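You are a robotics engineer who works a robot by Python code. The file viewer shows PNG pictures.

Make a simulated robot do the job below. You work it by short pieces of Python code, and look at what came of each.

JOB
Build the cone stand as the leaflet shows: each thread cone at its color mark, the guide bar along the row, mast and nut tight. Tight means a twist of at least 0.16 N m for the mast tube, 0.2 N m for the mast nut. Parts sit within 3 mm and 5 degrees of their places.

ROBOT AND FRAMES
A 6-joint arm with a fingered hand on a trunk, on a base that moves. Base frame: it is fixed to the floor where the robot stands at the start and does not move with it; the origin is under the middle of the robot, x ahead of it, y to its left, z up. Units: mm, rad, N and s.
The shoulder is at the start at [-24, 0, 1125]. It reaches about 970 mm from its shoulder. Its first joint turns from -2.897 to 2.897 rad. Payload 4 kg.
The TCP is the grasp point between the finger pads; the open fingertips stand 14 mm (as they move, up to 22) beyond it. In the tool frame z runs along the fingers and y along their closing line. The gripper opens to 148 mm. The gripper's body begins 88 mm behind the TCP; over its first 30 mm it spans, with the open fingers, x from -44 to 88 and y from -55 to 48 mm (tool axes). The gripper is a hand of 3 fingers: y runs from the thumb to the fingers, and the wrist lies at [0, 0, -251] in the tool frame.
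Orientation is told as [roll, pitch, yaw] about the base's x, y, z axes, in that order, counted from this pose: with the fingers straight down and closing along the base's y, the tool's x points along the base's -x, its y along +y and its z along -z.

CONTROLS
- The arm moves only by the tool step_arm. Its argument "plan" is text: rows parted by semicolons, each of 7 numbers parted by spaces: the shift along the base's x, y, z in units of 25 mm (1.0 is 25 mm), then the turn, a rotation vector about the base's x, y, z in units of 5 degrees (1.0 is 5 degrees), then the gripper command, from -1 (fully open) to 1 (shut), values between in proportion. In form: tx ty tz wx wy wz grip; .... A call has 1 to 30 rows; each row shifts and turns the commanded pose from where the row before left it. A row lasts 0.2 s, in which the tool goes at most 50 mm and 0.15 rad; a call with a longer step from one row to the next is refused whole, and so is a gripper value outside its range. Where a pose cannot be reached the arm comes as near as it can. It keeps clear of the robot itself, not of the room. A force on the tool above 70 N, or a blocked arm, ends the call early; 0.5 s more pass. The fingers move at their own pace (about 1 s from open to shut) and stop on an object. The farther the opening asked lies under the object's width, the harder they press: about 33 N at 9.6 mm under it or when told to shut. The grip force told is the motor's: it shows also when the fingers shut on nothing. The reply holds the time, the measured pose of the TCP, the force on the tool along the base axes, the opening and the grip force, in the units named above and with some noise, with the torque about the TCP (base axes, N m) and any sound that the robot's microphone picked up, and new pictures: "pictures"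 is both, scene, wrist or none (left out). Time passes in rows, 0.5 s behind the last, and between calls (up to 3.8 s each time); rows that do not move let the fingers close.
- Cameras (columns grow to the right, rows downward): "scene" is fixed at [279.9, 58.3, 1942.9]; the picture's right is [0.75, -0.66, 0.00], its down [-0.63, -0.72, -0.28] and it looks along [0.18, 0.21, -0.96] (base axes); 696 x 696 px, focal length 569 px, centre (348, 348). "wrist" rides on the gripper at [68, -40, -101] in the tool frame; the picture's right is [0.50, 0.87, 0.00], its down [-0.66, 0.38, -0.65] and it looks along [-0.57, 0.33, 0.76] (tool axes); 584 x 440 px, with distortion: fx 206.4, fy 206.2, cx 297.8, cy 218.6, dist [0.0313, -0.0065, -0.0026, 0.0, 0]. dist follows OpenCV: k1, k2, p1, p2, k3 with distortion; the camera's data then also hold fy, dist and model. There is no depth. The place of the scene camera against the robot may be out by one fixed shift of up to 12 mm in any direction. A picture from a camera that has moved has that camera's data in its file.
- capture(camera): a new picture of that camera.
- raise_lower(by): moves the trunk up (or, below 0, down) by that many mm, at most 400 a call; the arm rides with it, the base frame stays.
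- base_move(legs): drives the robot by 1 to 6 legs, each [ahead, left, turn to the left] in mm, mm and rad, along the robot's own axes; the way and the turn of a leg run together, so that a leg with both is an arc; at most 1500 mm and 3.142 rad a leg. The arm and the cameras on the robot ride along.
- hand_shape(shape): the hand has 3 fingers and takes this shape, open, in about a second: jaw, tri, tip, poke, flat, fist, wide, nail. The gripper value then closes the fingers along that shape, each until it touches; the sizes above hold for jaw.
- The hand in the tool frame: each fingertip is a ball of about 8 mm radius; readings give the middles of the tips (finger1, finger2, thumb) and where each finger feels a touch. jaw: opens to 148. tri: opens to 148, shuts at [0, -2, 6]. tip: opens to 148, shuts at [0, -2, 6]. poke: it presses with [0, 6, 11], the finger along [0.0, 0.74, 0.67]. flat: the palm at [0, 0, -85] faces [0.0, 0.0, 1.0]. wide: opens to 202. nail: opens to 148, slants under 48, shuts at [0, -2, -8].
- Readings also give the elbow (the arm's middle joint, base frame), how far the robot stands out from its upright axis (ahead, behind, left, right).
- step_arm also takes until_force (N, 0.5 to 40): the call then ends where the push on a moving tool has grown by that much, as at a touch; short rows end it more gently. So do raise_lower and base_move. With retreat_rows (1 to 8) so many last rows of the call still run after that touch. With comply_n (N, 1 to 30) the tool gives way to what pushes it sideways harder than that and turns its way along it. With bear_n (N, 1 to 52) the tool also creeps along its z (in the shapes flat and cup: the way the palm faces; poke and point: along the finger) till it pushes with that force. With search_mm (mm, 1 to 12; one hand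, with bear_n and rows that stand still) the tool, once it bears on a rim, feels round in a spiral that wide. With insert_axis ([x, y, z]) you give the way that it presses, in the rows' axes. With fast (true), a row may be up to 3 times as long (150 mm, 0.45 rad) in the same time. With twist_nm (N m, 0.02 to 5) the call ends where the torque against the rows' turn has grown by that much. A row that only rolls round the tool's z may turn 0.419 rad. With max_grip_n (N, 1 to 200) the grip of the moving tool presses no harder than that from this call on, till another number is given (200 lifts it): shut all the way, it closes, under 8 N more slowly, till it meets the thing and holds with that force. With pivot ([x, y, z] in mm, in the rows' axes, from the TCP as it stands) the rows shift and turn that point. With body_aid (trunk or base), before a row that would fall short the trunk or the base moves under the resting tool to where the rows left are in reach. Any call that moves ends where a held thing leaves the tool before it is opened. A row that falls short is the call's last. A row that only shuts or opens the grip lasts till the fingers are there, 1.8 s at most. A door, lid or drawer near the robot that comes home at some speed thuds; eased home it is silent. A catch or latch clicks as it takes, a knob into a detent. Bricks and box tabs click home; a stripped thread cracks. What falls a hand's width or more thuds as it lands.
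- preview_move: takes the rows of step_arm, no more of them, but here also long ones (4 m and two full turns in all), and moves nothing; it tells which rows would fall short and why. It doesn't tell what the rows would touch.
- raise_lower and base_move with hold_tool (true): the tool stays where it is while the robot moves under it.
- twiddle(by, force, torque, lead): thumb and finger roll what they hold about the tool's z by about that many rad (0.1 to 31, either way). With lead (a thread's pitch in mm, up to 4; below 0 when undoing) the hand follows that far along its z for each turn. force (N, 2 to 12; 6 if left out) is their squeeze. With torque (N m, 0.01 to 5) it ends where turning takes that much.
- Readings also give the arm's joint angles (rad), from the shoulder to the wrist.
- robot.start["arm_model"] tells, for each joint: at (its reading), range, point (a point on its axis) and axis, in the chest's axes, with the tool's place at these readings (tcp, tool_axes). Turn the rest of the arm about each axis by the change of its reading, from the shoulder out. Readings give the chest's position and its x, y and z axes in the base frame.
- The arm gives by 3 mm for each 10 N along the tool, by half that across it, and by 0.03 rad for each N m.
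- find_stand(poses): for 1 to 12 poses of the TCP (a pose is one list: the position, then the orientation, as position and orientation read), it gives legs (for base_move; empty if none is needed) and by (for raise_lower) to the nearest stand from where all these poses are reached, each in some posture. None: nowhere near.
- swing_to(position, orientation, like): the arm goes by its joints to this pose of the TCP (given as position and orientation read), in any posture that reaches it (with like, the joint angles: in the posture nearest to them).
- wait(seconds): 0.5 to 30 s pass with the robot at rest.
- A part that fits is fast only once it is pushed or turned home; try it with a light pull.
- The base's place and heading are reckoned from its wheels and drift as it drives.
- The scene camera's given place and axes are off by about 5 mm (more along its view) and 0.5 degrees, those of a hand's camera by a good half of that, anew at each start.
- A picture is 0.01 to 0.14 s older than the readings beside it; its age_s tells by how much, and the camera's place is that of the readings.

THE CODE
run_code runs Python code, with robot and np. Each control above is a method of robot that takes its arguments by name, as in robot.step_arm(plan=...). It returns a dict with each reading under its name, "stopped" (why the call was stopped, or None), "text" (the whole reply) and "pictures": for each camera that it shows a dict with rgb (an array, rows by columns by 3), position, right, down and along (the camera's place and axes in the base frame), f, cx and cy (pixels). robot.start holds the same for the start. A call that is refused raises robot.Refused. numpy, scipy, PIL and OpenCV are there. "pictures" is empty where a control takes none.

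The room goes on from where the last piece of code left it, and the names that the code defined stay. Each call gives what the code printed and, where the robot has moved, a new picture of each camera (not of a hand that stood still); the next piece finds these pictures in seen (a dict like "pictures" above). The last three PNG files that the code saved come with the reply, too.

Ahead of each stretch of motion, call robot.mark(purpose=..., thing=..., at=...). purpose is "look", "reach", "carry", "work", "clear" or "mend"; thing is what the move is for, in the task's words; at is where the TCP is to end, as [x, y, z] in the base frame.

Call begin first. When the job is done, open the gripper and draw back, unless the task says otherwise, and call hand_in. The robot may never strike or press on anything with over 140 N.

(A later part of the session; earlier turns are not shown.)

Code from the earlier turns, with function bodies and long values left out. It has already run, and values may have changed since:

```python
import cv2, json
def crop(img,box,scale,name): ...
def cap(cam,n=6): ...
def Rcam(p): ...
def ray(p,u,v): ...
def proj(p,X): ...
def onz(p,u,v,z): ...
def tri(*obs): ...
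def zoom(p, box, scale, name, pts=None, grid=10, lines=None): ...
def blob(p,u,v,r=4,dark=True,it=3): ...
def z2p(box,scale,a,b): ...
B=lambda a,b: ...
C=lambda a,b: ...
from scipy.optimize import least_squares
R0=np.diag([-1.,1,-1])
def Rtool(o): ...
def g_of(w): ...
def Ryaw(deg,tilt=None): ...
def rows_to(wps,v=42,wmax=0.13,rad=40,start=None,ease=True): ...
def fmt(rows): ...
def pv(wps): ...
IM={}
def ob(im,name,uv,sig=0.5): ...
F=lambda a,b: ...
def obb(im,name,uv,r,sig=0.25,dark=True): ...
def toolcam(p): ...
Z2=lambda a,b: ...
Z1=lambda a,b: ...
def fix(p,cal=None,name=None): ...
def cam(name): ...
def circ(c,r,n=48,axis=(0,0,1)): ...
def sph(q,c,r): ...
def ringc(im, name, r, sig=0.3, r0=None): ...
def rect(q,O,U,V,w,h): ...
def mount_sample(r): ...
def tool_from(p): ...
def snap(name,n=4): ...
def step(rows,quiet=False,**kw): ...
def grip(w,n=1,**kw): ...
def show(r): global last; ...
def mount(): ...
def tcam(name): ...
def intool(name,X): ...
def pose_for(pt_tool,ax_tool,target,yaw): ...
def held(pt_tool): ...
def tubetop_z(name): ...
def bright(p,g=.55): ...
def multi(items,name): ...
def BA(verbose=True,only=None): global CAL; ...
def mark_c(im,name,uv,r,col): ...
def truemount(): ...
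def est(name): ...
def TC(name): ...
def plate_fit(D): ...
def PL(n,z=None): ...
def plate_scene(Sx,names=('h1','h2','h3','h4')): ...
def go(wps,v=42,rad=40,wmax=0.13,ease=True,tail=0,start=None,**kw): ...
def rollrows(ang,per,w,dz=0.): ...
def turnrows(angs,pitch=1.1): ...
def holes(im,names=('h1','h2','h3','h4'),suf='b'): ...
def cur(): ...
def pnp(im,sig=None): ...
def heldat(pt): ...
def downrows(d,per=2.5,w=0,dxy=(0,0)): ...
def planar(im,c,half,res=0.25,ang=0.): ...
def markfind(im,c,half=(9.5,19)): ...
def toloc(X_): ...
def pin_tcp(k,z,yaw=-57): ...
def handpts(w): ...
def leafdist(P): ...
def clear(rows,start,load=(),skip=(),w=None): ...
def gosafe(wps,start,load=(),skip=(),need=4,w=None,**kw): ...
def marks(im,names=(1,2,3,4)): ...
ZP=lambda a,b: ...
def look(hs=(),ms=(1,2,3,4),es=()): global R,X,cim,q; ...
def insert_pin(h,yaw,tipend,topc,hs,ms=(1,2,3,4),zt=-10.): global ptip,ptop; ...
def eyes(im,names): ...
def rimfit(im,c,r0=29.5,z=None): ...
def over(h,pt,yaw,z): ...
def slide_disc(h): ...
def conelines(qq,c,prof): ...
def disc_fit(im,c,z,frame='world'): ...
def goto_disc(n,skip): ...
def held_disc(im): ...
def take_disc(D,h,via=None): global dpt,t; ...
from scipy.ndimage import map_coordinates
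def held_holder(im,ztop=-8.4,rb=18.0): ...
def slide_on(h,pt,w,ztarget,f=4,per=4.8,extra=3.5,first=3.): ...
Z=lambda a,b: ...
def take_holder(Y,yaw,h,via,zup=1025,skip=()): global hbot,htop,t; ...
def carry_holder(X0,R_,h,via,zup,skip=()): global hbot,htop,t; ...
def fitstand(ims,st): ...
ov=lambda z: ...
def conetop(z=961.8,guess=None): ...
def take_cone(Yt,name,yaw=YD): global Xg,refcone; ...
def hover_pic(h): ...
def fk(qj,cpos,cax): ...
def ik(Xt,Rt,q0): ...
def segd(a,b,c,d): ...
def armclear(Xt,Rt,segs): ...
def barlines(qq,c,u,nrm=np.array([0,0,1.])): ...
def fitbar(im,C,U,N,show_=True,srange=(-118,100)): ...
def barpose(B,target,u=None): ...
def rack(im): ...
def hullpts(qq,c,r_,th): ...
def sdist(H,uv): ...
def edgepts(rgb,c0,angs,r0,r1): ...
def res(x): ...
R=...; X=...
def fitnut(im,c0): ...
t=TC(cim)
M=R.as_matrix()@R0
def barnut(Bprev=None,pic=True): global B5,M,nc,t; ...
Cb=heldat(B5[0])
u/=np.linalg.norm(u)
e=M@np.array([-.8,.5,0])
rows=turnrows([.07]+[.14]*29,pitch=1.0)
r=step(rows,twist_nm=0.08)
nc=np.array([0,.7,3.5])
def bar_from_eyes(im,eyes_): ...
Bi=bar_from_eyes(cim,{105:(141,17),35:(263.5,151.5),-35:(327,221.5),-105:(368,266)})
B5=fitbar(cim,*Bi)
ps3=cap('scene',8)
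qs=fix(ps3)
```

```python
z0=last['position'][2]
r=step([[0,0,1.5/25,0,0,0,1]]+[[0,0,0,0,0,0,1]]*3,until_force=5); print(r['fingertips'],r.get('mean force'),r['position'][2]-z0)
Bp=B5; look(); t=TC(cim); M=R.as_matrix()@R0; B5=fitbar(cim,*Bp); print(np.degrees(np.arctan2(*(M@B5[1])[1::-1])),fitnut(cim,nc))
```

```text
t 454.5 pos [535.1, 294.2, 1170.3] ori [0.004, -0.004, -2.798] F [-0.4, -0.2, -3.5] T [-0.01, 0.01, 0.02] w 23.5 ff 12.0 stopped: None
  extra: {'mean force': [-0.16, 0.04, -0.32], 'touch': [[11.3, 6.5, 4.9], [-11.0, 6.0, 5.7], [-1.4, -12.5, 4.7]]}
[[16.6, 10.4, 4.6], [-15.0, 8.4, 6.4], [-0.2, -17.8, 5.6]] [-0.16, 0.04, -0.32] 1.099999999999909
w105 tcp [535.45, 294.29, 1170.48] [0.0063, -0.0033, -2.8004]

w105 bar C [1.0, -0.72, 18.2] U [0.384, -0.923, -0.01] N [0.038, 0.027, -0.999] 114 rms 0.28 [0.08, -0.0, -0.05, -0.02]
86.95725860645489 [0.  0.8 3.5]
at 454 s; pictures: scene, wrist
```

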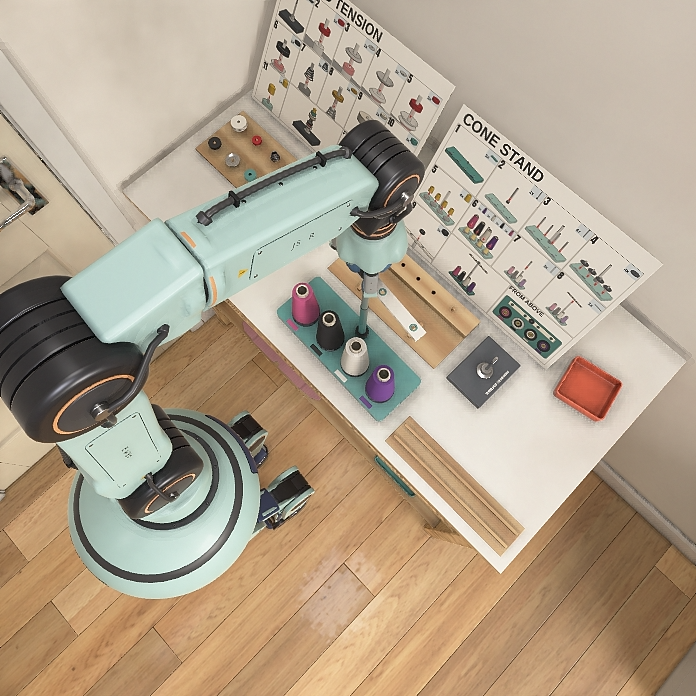

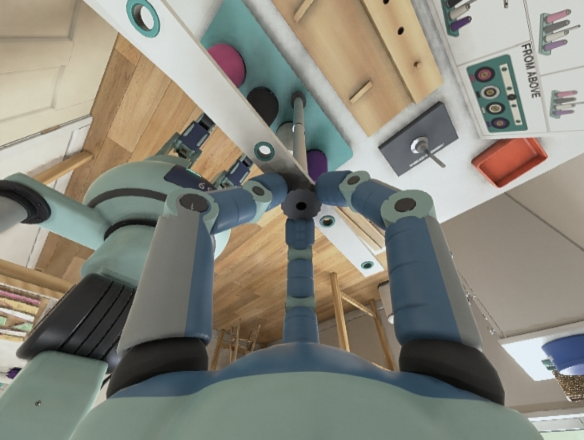

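```python
def heading():
    return np.degrees(np.arctan2(*(M@B5[1])[1::-1]))%180
def barfit2(pic=True,zguess=None):
    """refit the bar (tries several headings), and the nut on the same axis"""
    global B5,t,M,Cb,u,nc
    look(ms=()); t=TC(cim); M=R.as_matrix()@R0; rgb=IM[cim]['rgb'].astype(np.float32); teal=cv2.GaussianBlur(np.clip(rgb[...,1]-rgb[...,0],0,60)-np.clip(rgb[...,2]-rgb[...,1],0,60),(0,0),.7)
    C0=M.T@(Cb-X); up=M.T@np.array([0,0,1.]); h0=np.degrees(np.arctan2(u[1],u[0])); best=(-1e9,)
    an=np.linspace(0,2*np.pi,16,endpoint=False); ring=np.c_[np.cos(an),np.sin(an),0*an]
    for h in np.arange(h0-20,h0+20.1,.75):
        U=M.T@np.array([np.cos(np.radians(h)),np.sin(np.radians(h)),0]); sc=0
        for s in(-105,-35,35,105):
            uv=proj(t,C0+s*U+4.9*ring); uo=proj(t,C0+s*U+8.2*ring)
            if uo.min()>0 and uo[:,0].max()<583 and uo[:,1].max()<439: sc+=map_coordinates(teal,[uv[:,1],uv[:,0]],order=1).mean()-map_coordinates(teal,[uo[:,1],uo[:,0]],order=1).mean()
        if sc>best[0]: best=(sc,h,U)
    U=best[2] if best[2]@np.array([.87,-.5,0])>0 else -best[2]
    B5=fitbar(cim,C0,U,up); nc=fitnut(cim,np.r_[B5[0][:2],B5[0][2]-15])
    o,d=t['position'],nc-t['position']; k=((B5[0][:2]-o[:2])@d[:2])/(d[:2]@d[:2]); na=o+k*d
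    print('heading',round(heading(),2),'(coarse',best[1].round(1),') hole tool',np.round(B5[0],2).tolist(),'nut on axis',np.round(na,2).tolist(),'gap',round(B5[0][2]-na[2]-13.5,2))
    if pic: zoom(IM[cim],(230,110,380,290),5,'a.png',lines=barlines(t,*B5)+[proj(t,circ(na,r_)) for r_ in (12.7,3)]+[proj(t,circ(B5[0]+s*B5[1],6,axis=B5[2])) for s in(-105,-35,35)],grid=20)
    nc=na; Cb=np.r_[heldat(B5[0])[:2]*.5+Cb[:2]*.5,1152.6]; u=M@B5[1]; u[2]=0; u/=np.linalg.norm(u); u*=np.sign(u[1])
Cb=np.array([534.2,294.2,1152.6]); u=np.array([np.cos(np.radians(87)),np.sin(np.radians(87)),0])
back=last['joint angles'][6]+2.9
r=step([[0,0,0,0,0,0,g_of(40)]]+rollrows(-back,.40,40)); print(r['joint angles'])
barfit2()
```

```text
t 458.1 pos [534.6, 293.3, 1173.0] ori [0.008, 0.004, 1.319] F [0.4, -0.1, 0.6] T [0.04, 0.01, -0.03] w 41.3 ff 0.1 stopped: None
[0.016, -0.044, 0.0, 1.798, 0.0, 1.262, -2.901]
w106 tcp [533.68, 293.05, 1174.17] [0.0064, 0.0042, 1.3186]
w106 bar C [-1.17, -1.54, 19.19] U [0.98, -0.2, -0.009] N [-0.011, -0.012, -1.0] 81 rms 0.26 [-0.04, 0.0, 0.05, 3.51]
heading 87.09 (coarse 86.5 ) hole tool [-1.17, -1.54, 19.19] nut on axis [-1.03, -1.28, 5.02] gap 0.67
at 458 s; pictures: scene, wrist, a.png
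```

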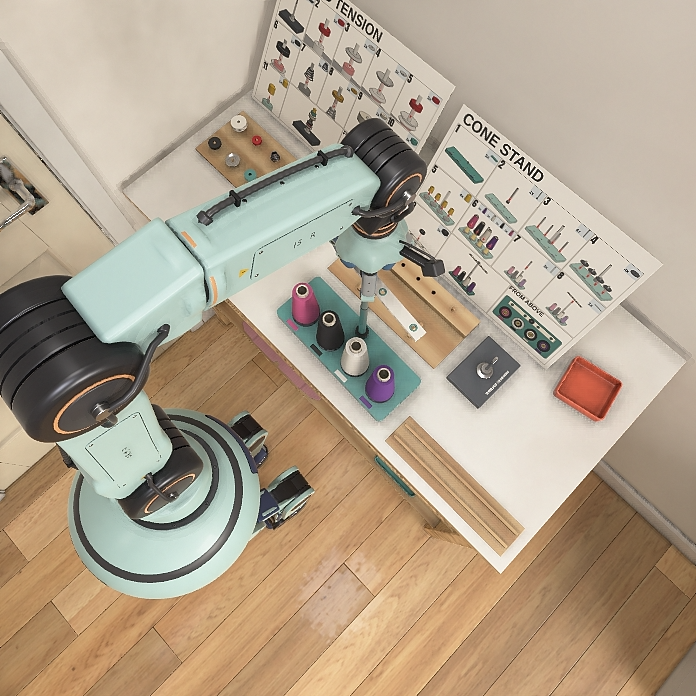

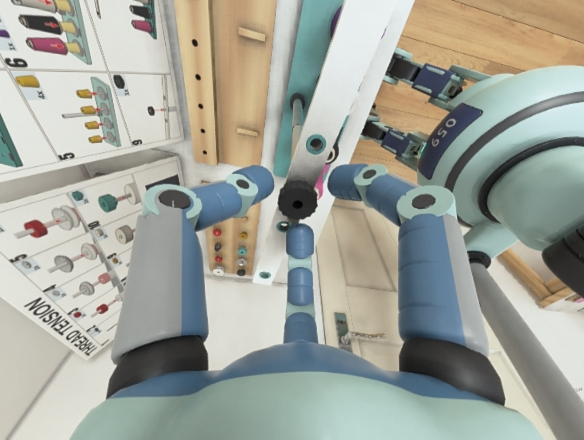

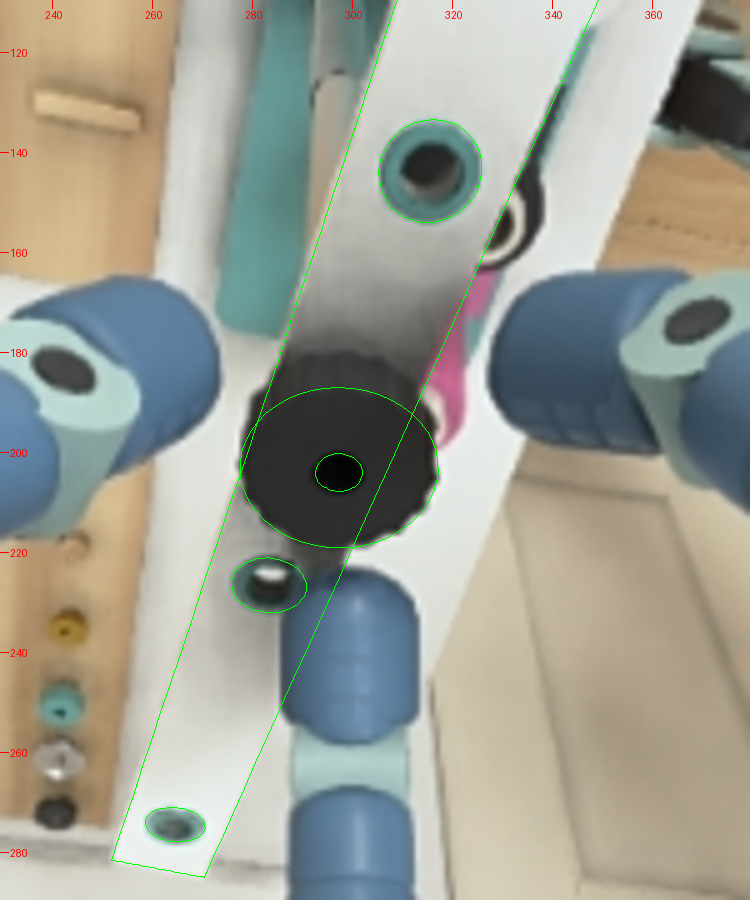

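```python
e=M@np.array([-1.0,-1.6,0])
r=step([[e[0]/25,e[1]/25,-1.3/25,0,0,0,g_of(32)],[0,0,0,0,0,0,1]],max_grip_n=12); print(r['fingertips'])
if not(r.get('touch') and all(a is not None for a in r['touch'])): raise RuntimeError('grasp')
r=step(turnrows([.07]+[.14]*29,pitch=1.0),twist_nm=0.08); print(r['fingertips'],r['joint angles'])
barfit2()
```

```text
t 460.4 pos [536.7, 294.6, 1170.9] ori [0.008, 0.004, 1.321] F [0.9, 1.6, 2.0] T [-0.03, 0.01, -0.02] w 22.2 ff 11.5 stopped: None
  extra: {'touch': [[10.3, 6.1, 4.6], [-9.6, 5.8, 6.0], [-0.1, -12.9, 5.2]]}
[[16.4, 9.1, 5.0], [-15.0, 8.4, 5.8], [-0.5, -17.9, 4.4]]
t 466.7 pos [536.8, 294.3, 1170.5] ori [0.004, -0.002, -2.813] F [-0.2, 0.8, -0.5] T [-0.05, 0.01, -0.01] w 21.8 ff 12.2 stopped: None
  extra: {'touch': [[11.1, 5.9, 4.9], [-10.1, 5.5, 6.2], [-0.2, -12.7, 4.2]]}
[[16.4, 9.1, 5.0], [-15.5, 8.4, 5.9], [-0.5, -17.9, 4.4]] [0.014, -0.04, 0.0, 1.803, -0.002, 1.248, 1.236]
w107 tcp [535.28, 294.2, 1172.36] [0.003, -0.0021, -2.8151]
w107 bar C [1.77, -1.37, 16.77] U [0.462, -0.887, -0.015] N [0.0, 0.017, -1.0] 106 rms 0.31 [-0.05, -0.0, -0.03, 2.52]
heading 81.21 (coarse 82.1 ) hole tool [1.77, -1.37, 16.77] nut on axis [2.09, -0.84, 0.64] gap 2.63
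at 467 s; pictures: scene, wrist, a.png
```

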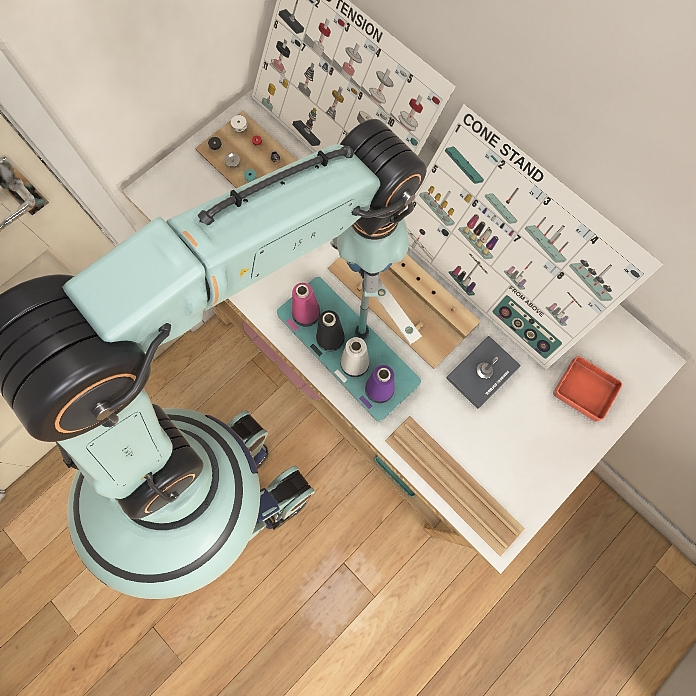

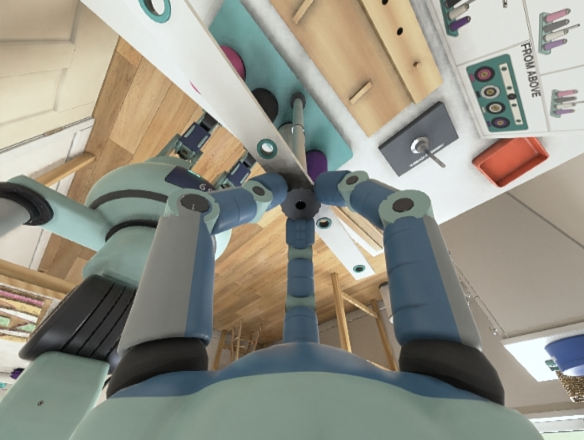

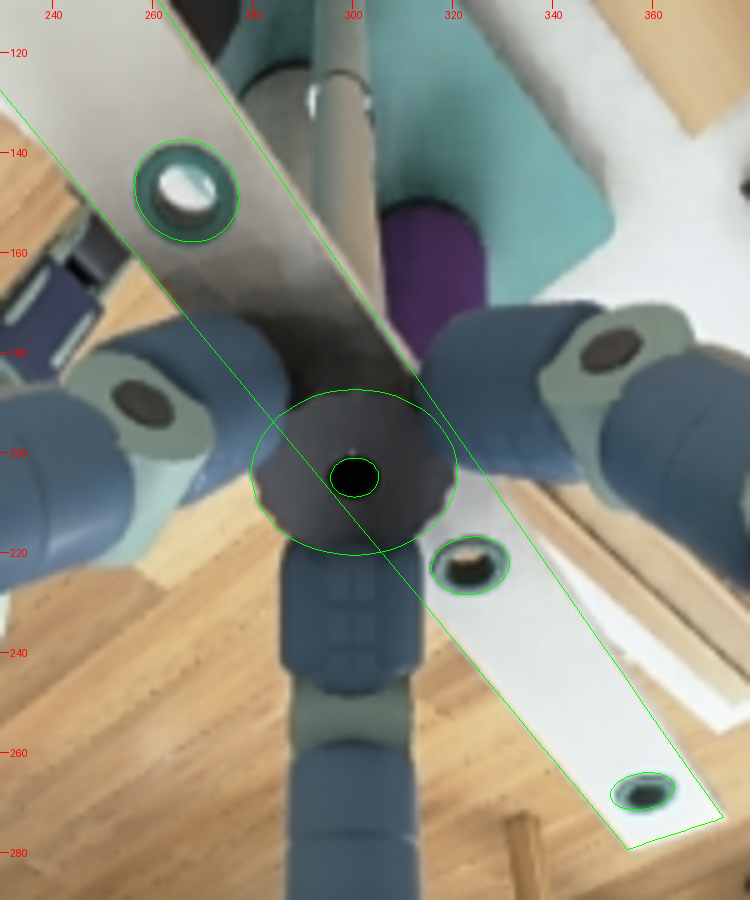

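```python
r=step(turnrows([.14]*11+[.1],pitch=1.0),twist_nm=0.08); print(r['fingertips'],r['joint angles'])
barfit2()
```

```text
t 469.4 pos [535.7, 293.9, 1170.0] ori [0.004, 0.002, 1.829] F [-0.5, -0.2, -0.4] T [0.01, 0.01, 0.02] w 21.8 ff 12.1 stopped: None
  extra: {'touch': [[10.9, 6.0, 4.5], [-9.3, 6.0, 6.7], [0.8, -13.0, 4.9]]}
[[16.4, 9.1, 5.0], [-15.5, 8.4, 5.9], [-0.5, -17.9, 4.4]] [0.014, -0.038, 0.0, 1.799, -0.002, 1.251, 2.875]
w108 tcp [535.83, 292.95, 1170.77] [0.0057, 0.0024, 1.8293]
w108 bar C [-0.53, -0.16, 18.66] U [0.9, 0.435, 0.024] N [0.043, -0.034, -0.999] 47 rms 0.24 [0.11, -0.0, -0.03, 0.49]
heading 79.0 (coarse 80.0 ) hole tool [-0.53, -0.16, 18.66] nut on axis [-0.19, 0.41, 4.42] gap 0.74
at 469 s; pictures: scene, wrist, a.png
```

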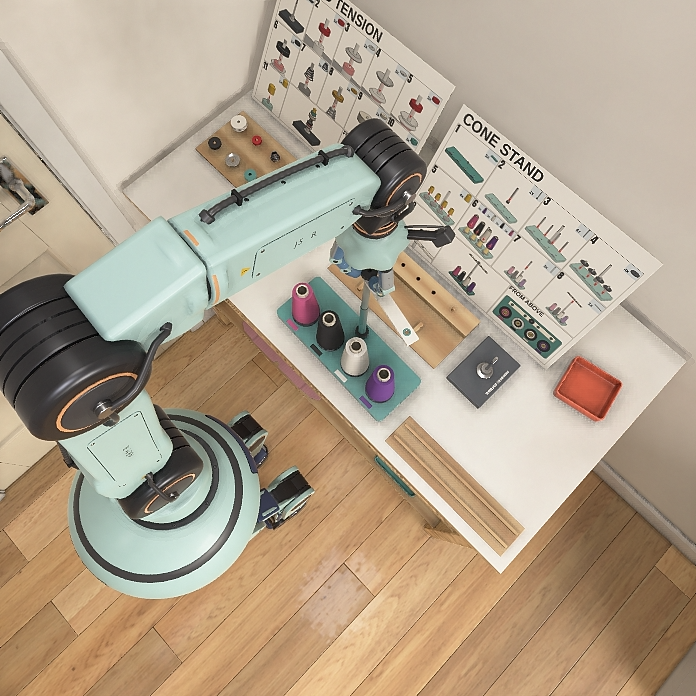

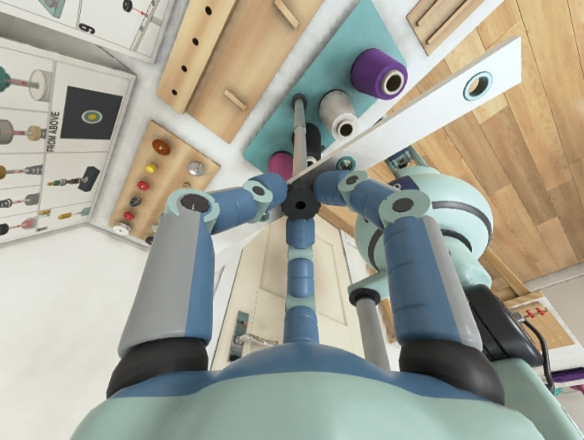

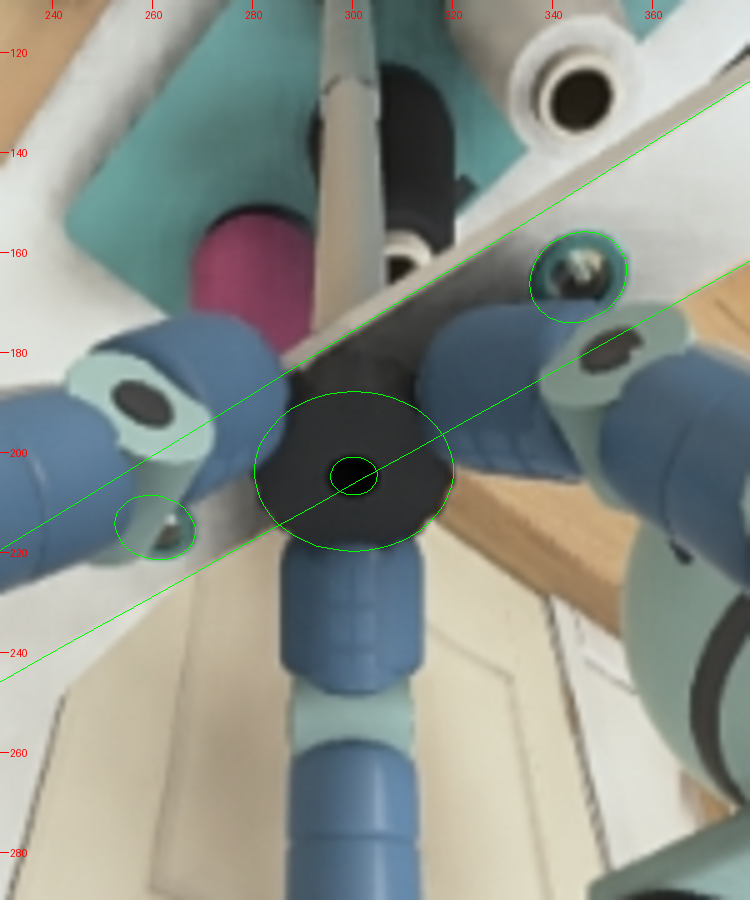

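```python
back=last['joint angles'][6]+2.9
r=step([[0,0,.5/25,0,0,0,g_of(40)]]+rollrows(-back,.40,40)); print(r['joint angles'])
barfit2()
```

```text
t 473.7 pos [537.1, 294.1, 1170.4] ori [0.007, 0.003, 1.33] F [0.4, -0.3, -0.2] T [-0.01, -0.01, -0.02] w 40.6 ff 0.1 stopped: None
[0.016, -0.035, 0.0, 1.794, 0.0, 1.258, -2.911]
w109 tcp [536.39, 293.06, 1171.78] [0.0074, 0.0017, 1.33]
w109 bar C [-0.75, 0.57, 19.52] U [0.998, -0.068, 0.007] N [0.006, -0.019, -1.0] 88 rms 0.29 [0.05, -0.0, 0.09, 2.6]
heading 80.1 (coarse 80.0 ) hole tool [-0.75, 0.57, 19.52] nut on axis [-0.6, 0.82, 5.66] gap 0.36
at 474 s; pictures: scene, wrist, a.png
```

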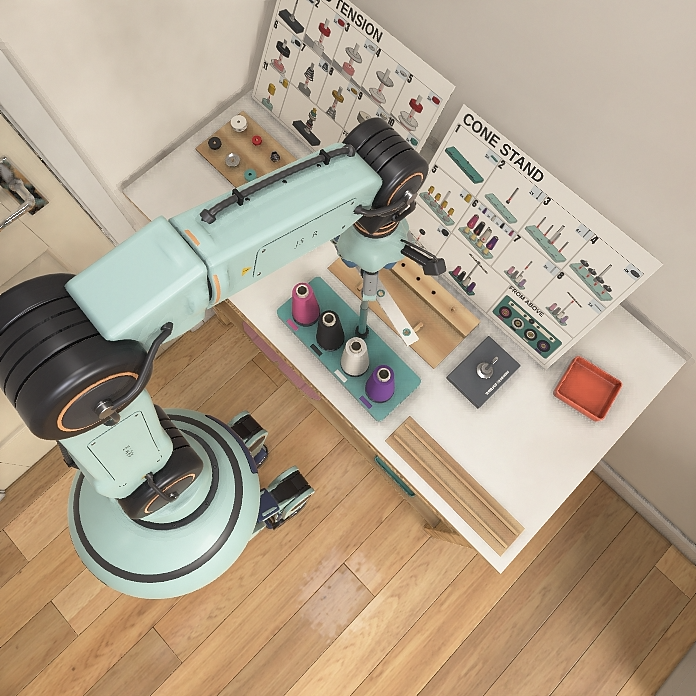

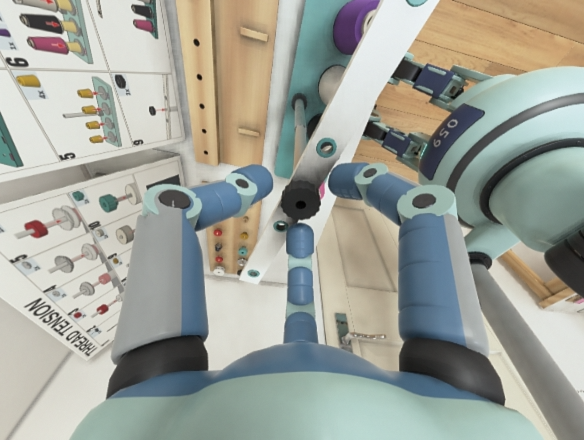

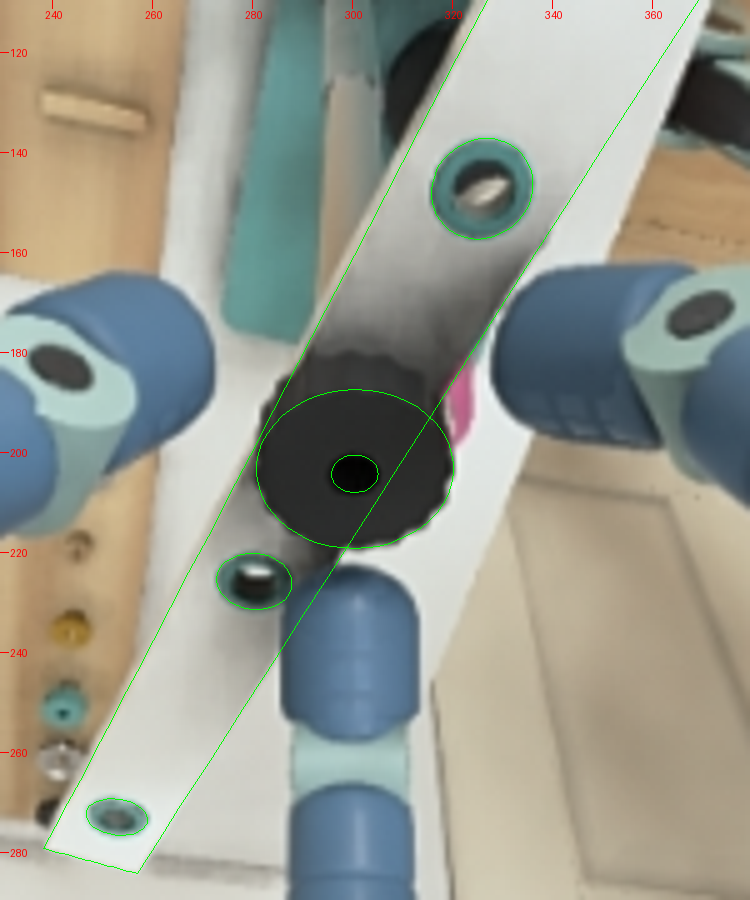

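```python
e=M@np.array([-.4,.3,0])
r=step([[e[0]/25,e[1]/25,-1.3/25,0,0,0,g_of(32)],[0,0,0,0,0,0,1]],max_grip_n=12); print(r['fingertips'])
if not(r.get('touch') and all(a is not None for a in r['touch'])): raise RuntimeError('grasp')
r=step(turnrows([.07]+[.13]*29,pitch=.8),twist_nm=0.07); print(r['fingertips'],r['joint angles'])
barfit2()
```

```text
t 475.1 pos [537.9, 294.1, 1169.4] ori [0.008, 0.005, 1.325] F [0.5, -0.9, -0.1] T [0.02, 0.01, -0.04] w 22.6 ff 8.7 stopped: None
  extra: {'touch': [[11.1, 5.6, 4.7], [-10.2, 5.8, 6.5], [-0.1, -12.4, 5.0]]}
[[16.1, 8.7, 5.3], [-15.2, 7.0, 6.3], [-0.1, -18.8, 5.2]]
t 481.5 pos [537.9, 293.9, 1169.0] ori [0.004, 0.001, -2.517] F [-0.1, -0.2, 0.6] T [0.01, 0.01, 0.04] w 23.0 ff 8.6 stopped: None
  extra: {'touch': [[11.7, 6.0, 5.5], [-10.1, 5.6, 5.3], [-0.2, -12.9, 4.6]]}
[[15.3, 8.7, 6.2], [-16.0, 8.3, 5.0], [-0.1, -18.8, 5.2]] [0.014, -0.042, 0.0, 1.81, 0.0, 1.239, 0.937]
w110 tcp [536.45, 295.12, 1169.46] [0.0036, 0.0011, -2.5165]
w110 bar C [3.34, -2.1, 12.38] U [0.78, -0.626, -0.021] N [-0.018, 0.011, -1.0] 62 rms 0.3 [-0.26, -0.0, -0.52, 1.95]
heading 74.55 (coarse 75.1 ) hole tool [3.34, -2.1, 12.38] nut on axis [3.41, -1.98, -0.96] gap -0.16
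at 481 s; pictures: scene, wrist, a.png
```

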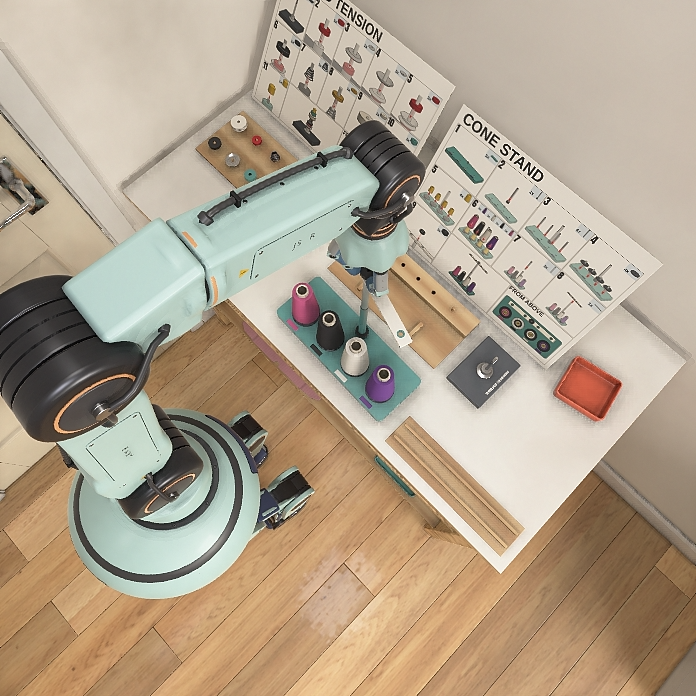

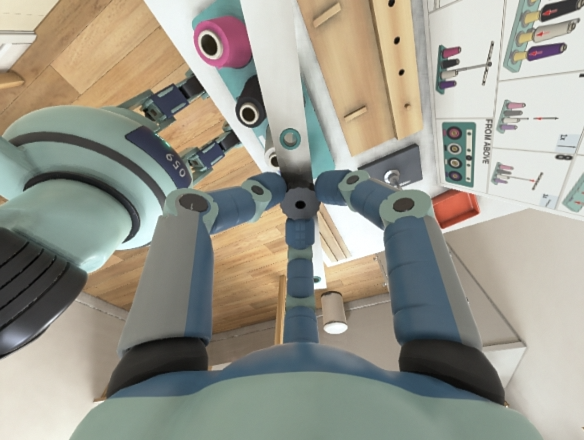

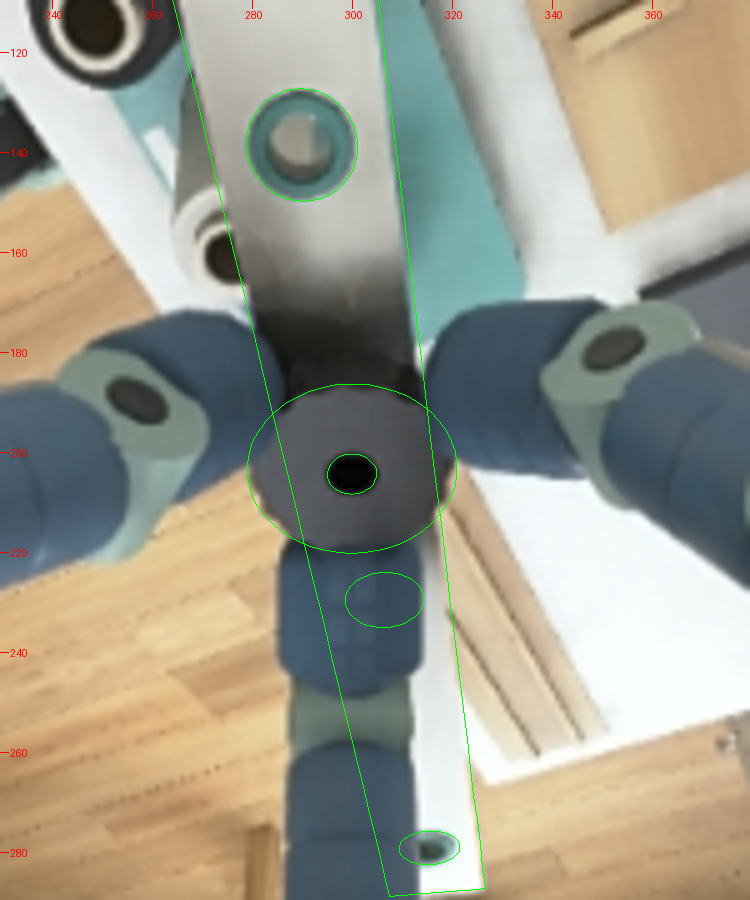

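```python
r=step(turnrows([.06]+[.12]*16,pitch=.8),twist_nm=0.06); print(r['fingertips'],r['joint angles'])
barfit2()
```

```text
t 485.8 pos [537.4, 294.2, 1169.0] ori [0.003, -0.001, 1.789] F [-0.9, 0.8, -0.1] T [-0.01, 0.01, 0.01] w 23.1 ff 8.6 stopped: None
  extra: {'touch': [[10.8, 6.4, 4.8], [-9.8, 5.7, 6.1], [-0.1, -12.5, 5.7]]}
[[16.4, 8.6, 4.7], [-14.4, 7.9, 5.8], [-0.1, -18.8, 5.2]] [0.014, -0.04, 0.0, 1.805, 0.002, 1.248, 2.915]
w111 tcp [535.39, 294.67, 1170.26] [0.0047, -0.001, 1.7882]
w111 bar C [-0.16, -1.2, 16.23] U [0.849, 0.529, 0.004] N [-0.017, 0.034, -0.999] 40 rms 0.17 [0.35, -0.0, -0.02, 1.22]
heading 70.51 (coarse 71.0 ) hole tool [-0.16, -1.2, 16.23] nut on axis [0.38, -0.28, 3.5] gap -0.78
at 486 s; pictures: scene, wrist, a.png
```

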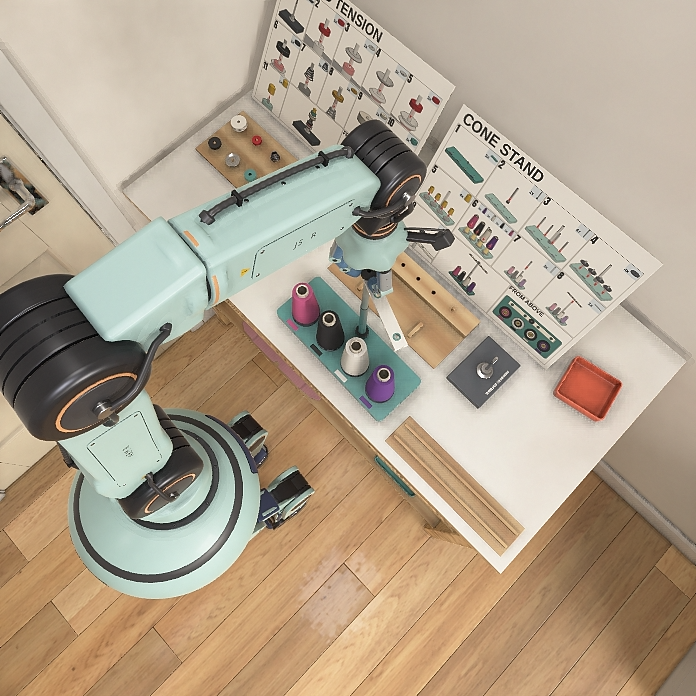

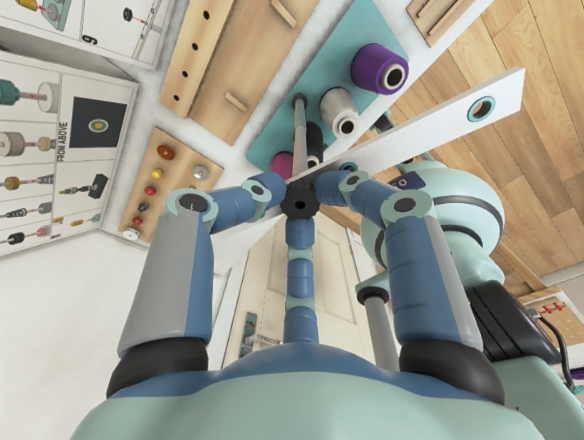

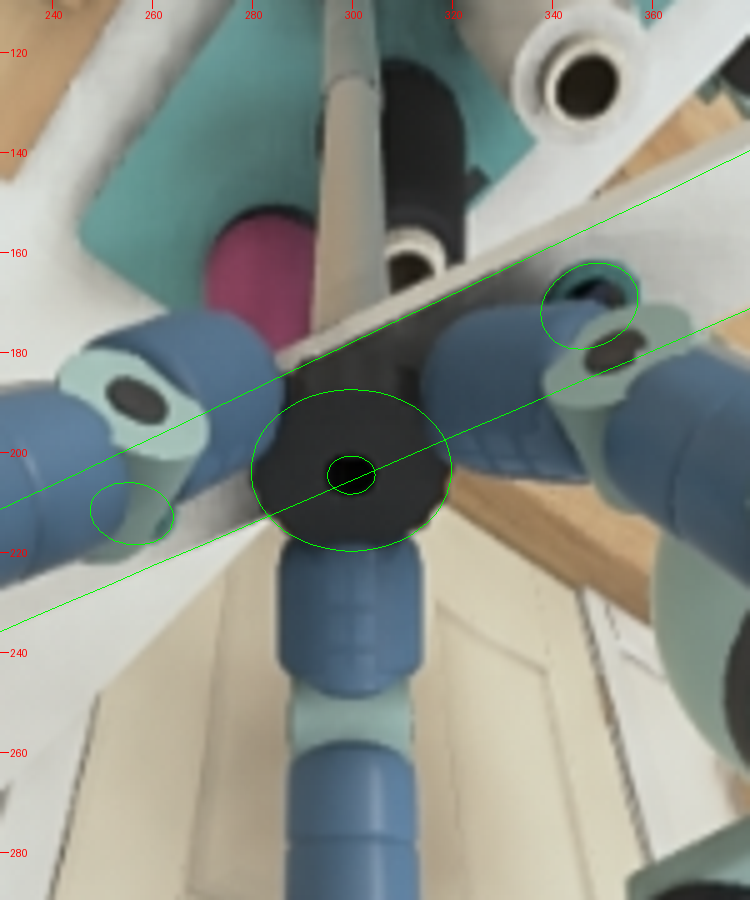

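```python
back=last['joint angles'][6]+2.9
r=step([[0,0,.5/25,0,0,0,g_of(40)]]+rollrows(-back,.40,40)); print(r['joint angles'])
barfit2()
```

```text
t 490.7 pos [537.0, 295.5, 1169.4] ori [0.009, 0.001, 1.317] F [0.2, -0.2, -0.9] T [-0.02, 0.01, -0.03] w 41.3 ff 0.1 stopped: None
[0.014, -0.037, 0.0, 1.799, 0.002, 1.255, -2.899]
w112 tcp [535.26, 294.09, 1170.99] [0.0065, 0.0025, 1.3195]
w112 bar C [-0.34, -0.81, 18.31] U [0.996, 0.085, 0.0] N [0.001, -0.005, -1.0] 97 rms 0.22 [0.06, 0.0, 0.0, 1.1]
heading 70.7 (coarse 70.8 ) hole tool [-0.34, -0.81, 18.31] nut on axis [-0.22, -0.61, 5.34] gap -0.53
at 491 s; pictures: scene, wrist, a.png
```

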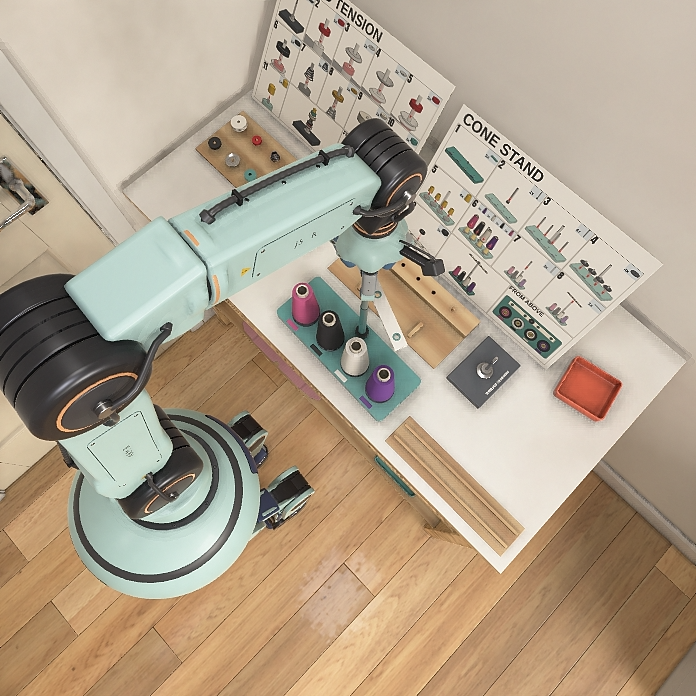

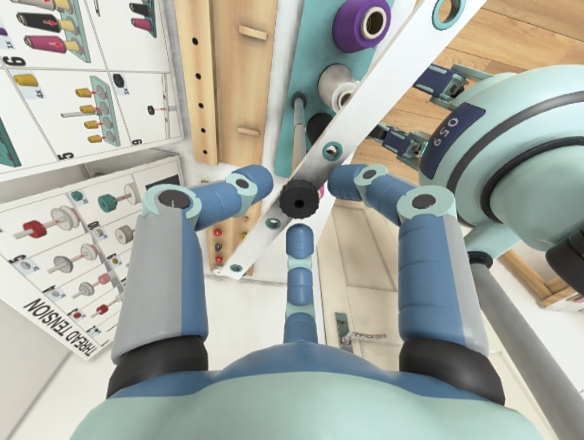

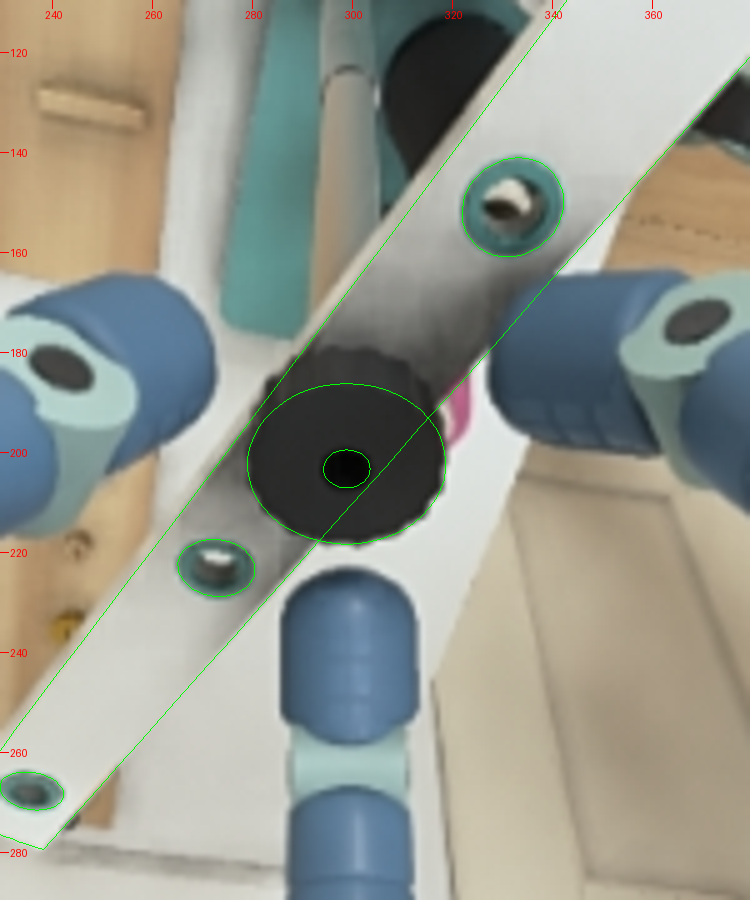

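```python
e=M@np.array([-.1,-.8,0])
r=step([[e[0]/25,e[1]/25,-1.2/25,0,0,0,g_of(32)],[0,0,0,0,0,0,1]],max_grip_n=12); print(r['fingertips'])
if not(r.get('touch') and all(a is not None for a in r['touch'])): raise RuntimeError('grasp')
r=step(turnrows([.07]+[.13]*29,pitch=.5),twist_nm=0.06); print(r['fingertips'],r['joint angles'])
barfit2()
```

```text
t 492.2 pos [535.8, 293.8, 1168.1] ori [0.009, 0.001, 1.317] F [0.3, -1.1, 0.2] T [0.02, 0.01, -0.02] w 21.1 ff 11.7 stopped: None
  extra: {'touch': [[10.5, 6.1, 6.4], [-11.5, 7.3, 5.9], [-0.3, -12.1, 6.2]]}
[[15.8, 8.7, 6.8], [-15.5, 9.2, 6.7], [-0.2, -17.8, 5.1]]
t 499.3 pos [536.3, 294.2, 1168.1] ori [0.004, -0.001, -2.522] F [0.3, -0.2, -0.1] T [0.05, 0.02, 0.04] w 21.0 ff 11.6 stopped: None
  extra: {'touch': [[11.8, 5.7, 4.8], [-11.2, 6.1, 5.3], [0.0, -12.5, 5.4]]}
[[15.6, 8.7, 5.3], [-16.5, 8.7, 5.2], [-0.2, -17.8, 5.1]] [0.014, -0.04, 0.0, 1.808, 0.0, 1.239, 0.946]
w113 tcp [536.11, 293.56, 1168.95] [0.0016, 0.0016, -2.5244]
w113 bar C [1.52, -0.7, 11.84] U [0.868, -0.491, 0.072] N [0.066, -0.029, -0.997] 37 rms 0.2 [-0.17, 0.0, -0.01, 2.0]
heading 64.83 (coarse 64.2 ) hole tool [1.52, -0.7, 11.84] nut on axis [1.71, -0.39, 0.2] gap -1.87
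at 499 s; pictures: scene, wrist, a.png
```

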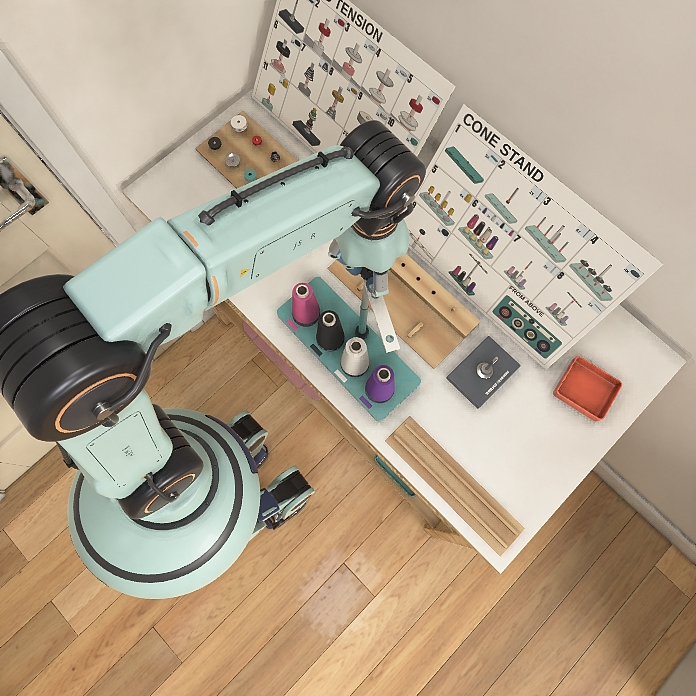

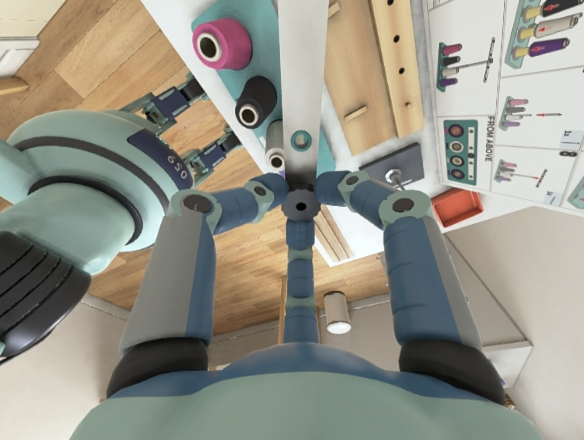

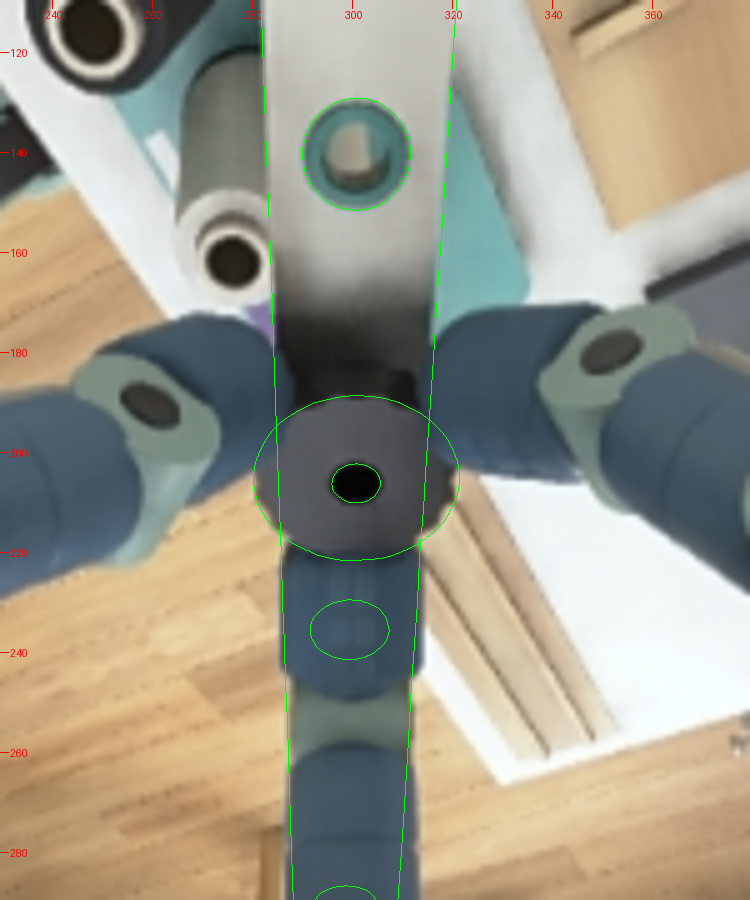

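```python
r=step(turnrows([.06]+[.12]*16,pitch=.3),twist_nm=0.06); print(r['fingertips'],r['joint angles'])
```

```text
t 503.0 pos [537.1, 295.3, 1168.2] ori [0.003, 0.001, 1.775] F [0.9, 0.2, 0.0] T [0.02, -0.01, 0.02] w 20.9 ff 12.2 stopped: None
  extra: {'touch': [[12.0, 6.2, 4.8], [-10.3, 5.6, 4.2], [0.6, -13.1, 6.1]]}
[[15.7, 7.8, 5.0], [-15.6, 8.4, 5.6], [-0.2, -17.8, 5.1]] [0.012, -0.037, 0.0, 1.803, 0.0, 1.244, 2.929]
at 503 s; pictures: scene, wrist
```

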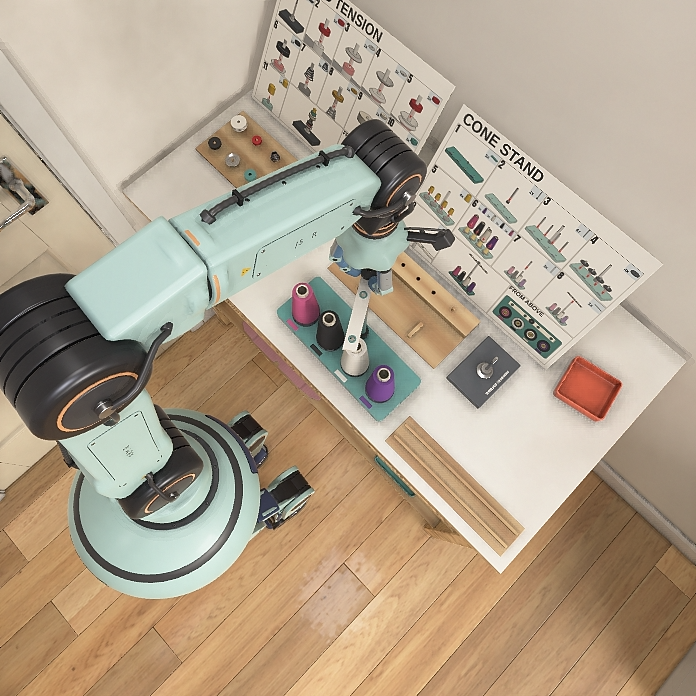

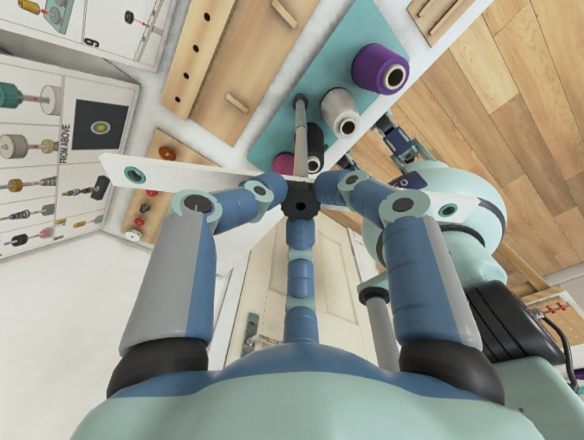

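```python
u=np.array([np.cos(np.radians(32)),np.sin(np.radians(32)),0]); Cb=np.array([535.,294.5,1152.6])
barfit2(pic=False); print(X)
zoom(IM[cim],(90,130,480,260),3,'a.png',lines=barlines(t,*B5)+[proj(t,circ(B5[0]+s*B5[1],6,axis=B5[2])) for s in(-105,-35,35,105)],grid=20)
Bi=bar_from_eyes(cim,{105:tuple(blob(IM[cim],134,175,r=13)),-105:tuple(blob(IM[cim],449,210,r=11))}) if False else None
```

```text
w114 tcp [537.47, 293.69, 1170.35] [0.0018, 0.0003, 1.7751]
w114 bar C [-6.81, 5.77, 27.3] U [-0.448, -0.888, 0.105] N [-0.035, -0.1, -0.994] 43 rms 0.36 [-0.11, 0.0, -0.02, 2.0]
heading 38.49 (coarse 34.5 ) hole tool [-6.81, 5.77, 27.3] nut on axis [-7.35, 4.87, 14.46] gap -0.65
[ 538.2  294.3 1170.1]
at 503 s; pictures: a.png
```

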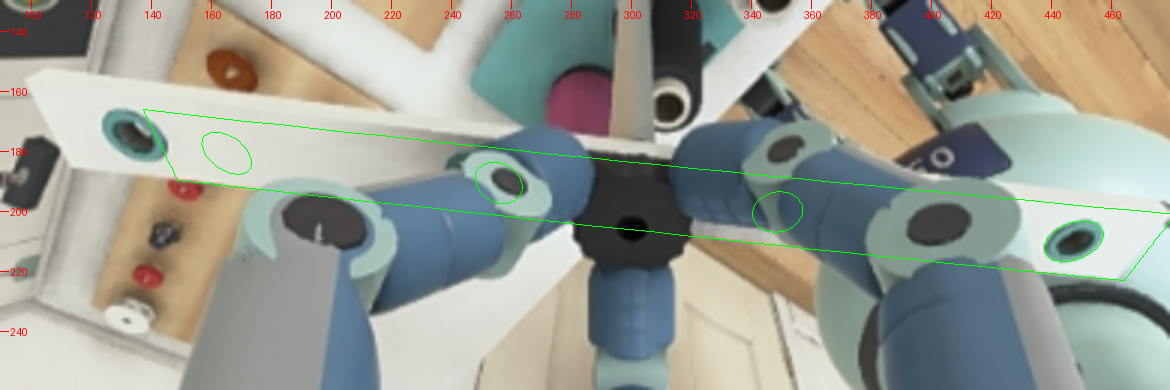

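```python
def bar_from_eyes(im,eyes_,h0=90):
    t=TC(im); M_=est(im)[1].as_matrix()@R0; up=M_.T@np.array([0,0,1.])
    def mk(x):
        U=M_.T@np.array([np.cos(x[3]),np.sin(x[3]),x[4]]); U/=np.linalg.norm(U); return x[:3],U
    def res(x):
        C,U=mk(x); return np.r_[np.concatenate([proj(t,C+s*U)-uv for s,uv in eyes_.items()]),x[4]/.003,x[:2]/3]
    s=least_squares(res,[0,0,17,np.radians(h0),0]); C,U=mk(s.x); N=up-(up@U)*U; print('eyes fit',np.round(C,2).tolist(),np.degrees(s.x[3]).round(2),s.x[4].round(3),np.abs(s.fun).max().round(2)); return C,U,N/np.linalg.norm(N)
B5=bar_from_eyes(cim,{105:(134.3,174.5),-105:(447.3,209.8)},32)
print(np.round(fitnut(cim,np.array([0,0,4.])),2))
zoom(IM[cim],(90,130,480,260),3,'a.png',lines=barlines(t,*B5)+[proj(t,circ(B5[0]+s*B5[1],6,axis=B5[2])) for s in(-105,-35,35,105)],grid=20)
for s in range(3):
    rr=robot.capture(camera='wrist'); print({k:rr.get(k) for k in('touch','fingertips','wrist_torque','force')})
print(rr['text'][:600])
```

```text
eyes fit [0.95, 0.7, 15.43] 33.87 -0.0 0.32
[-0.6  0.8  4. ]
{'touch': None, 'fingertips': None, 'wrist_torque': None, 'force': None}
{'touch': None, 'fingertips': None, 'wrist_torque': None, 'force': None}
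{'touch': None, 'fingertips': None, 'wrist_torque': None, 'force': None}
taken
at 503 s; pictures: a.png
```

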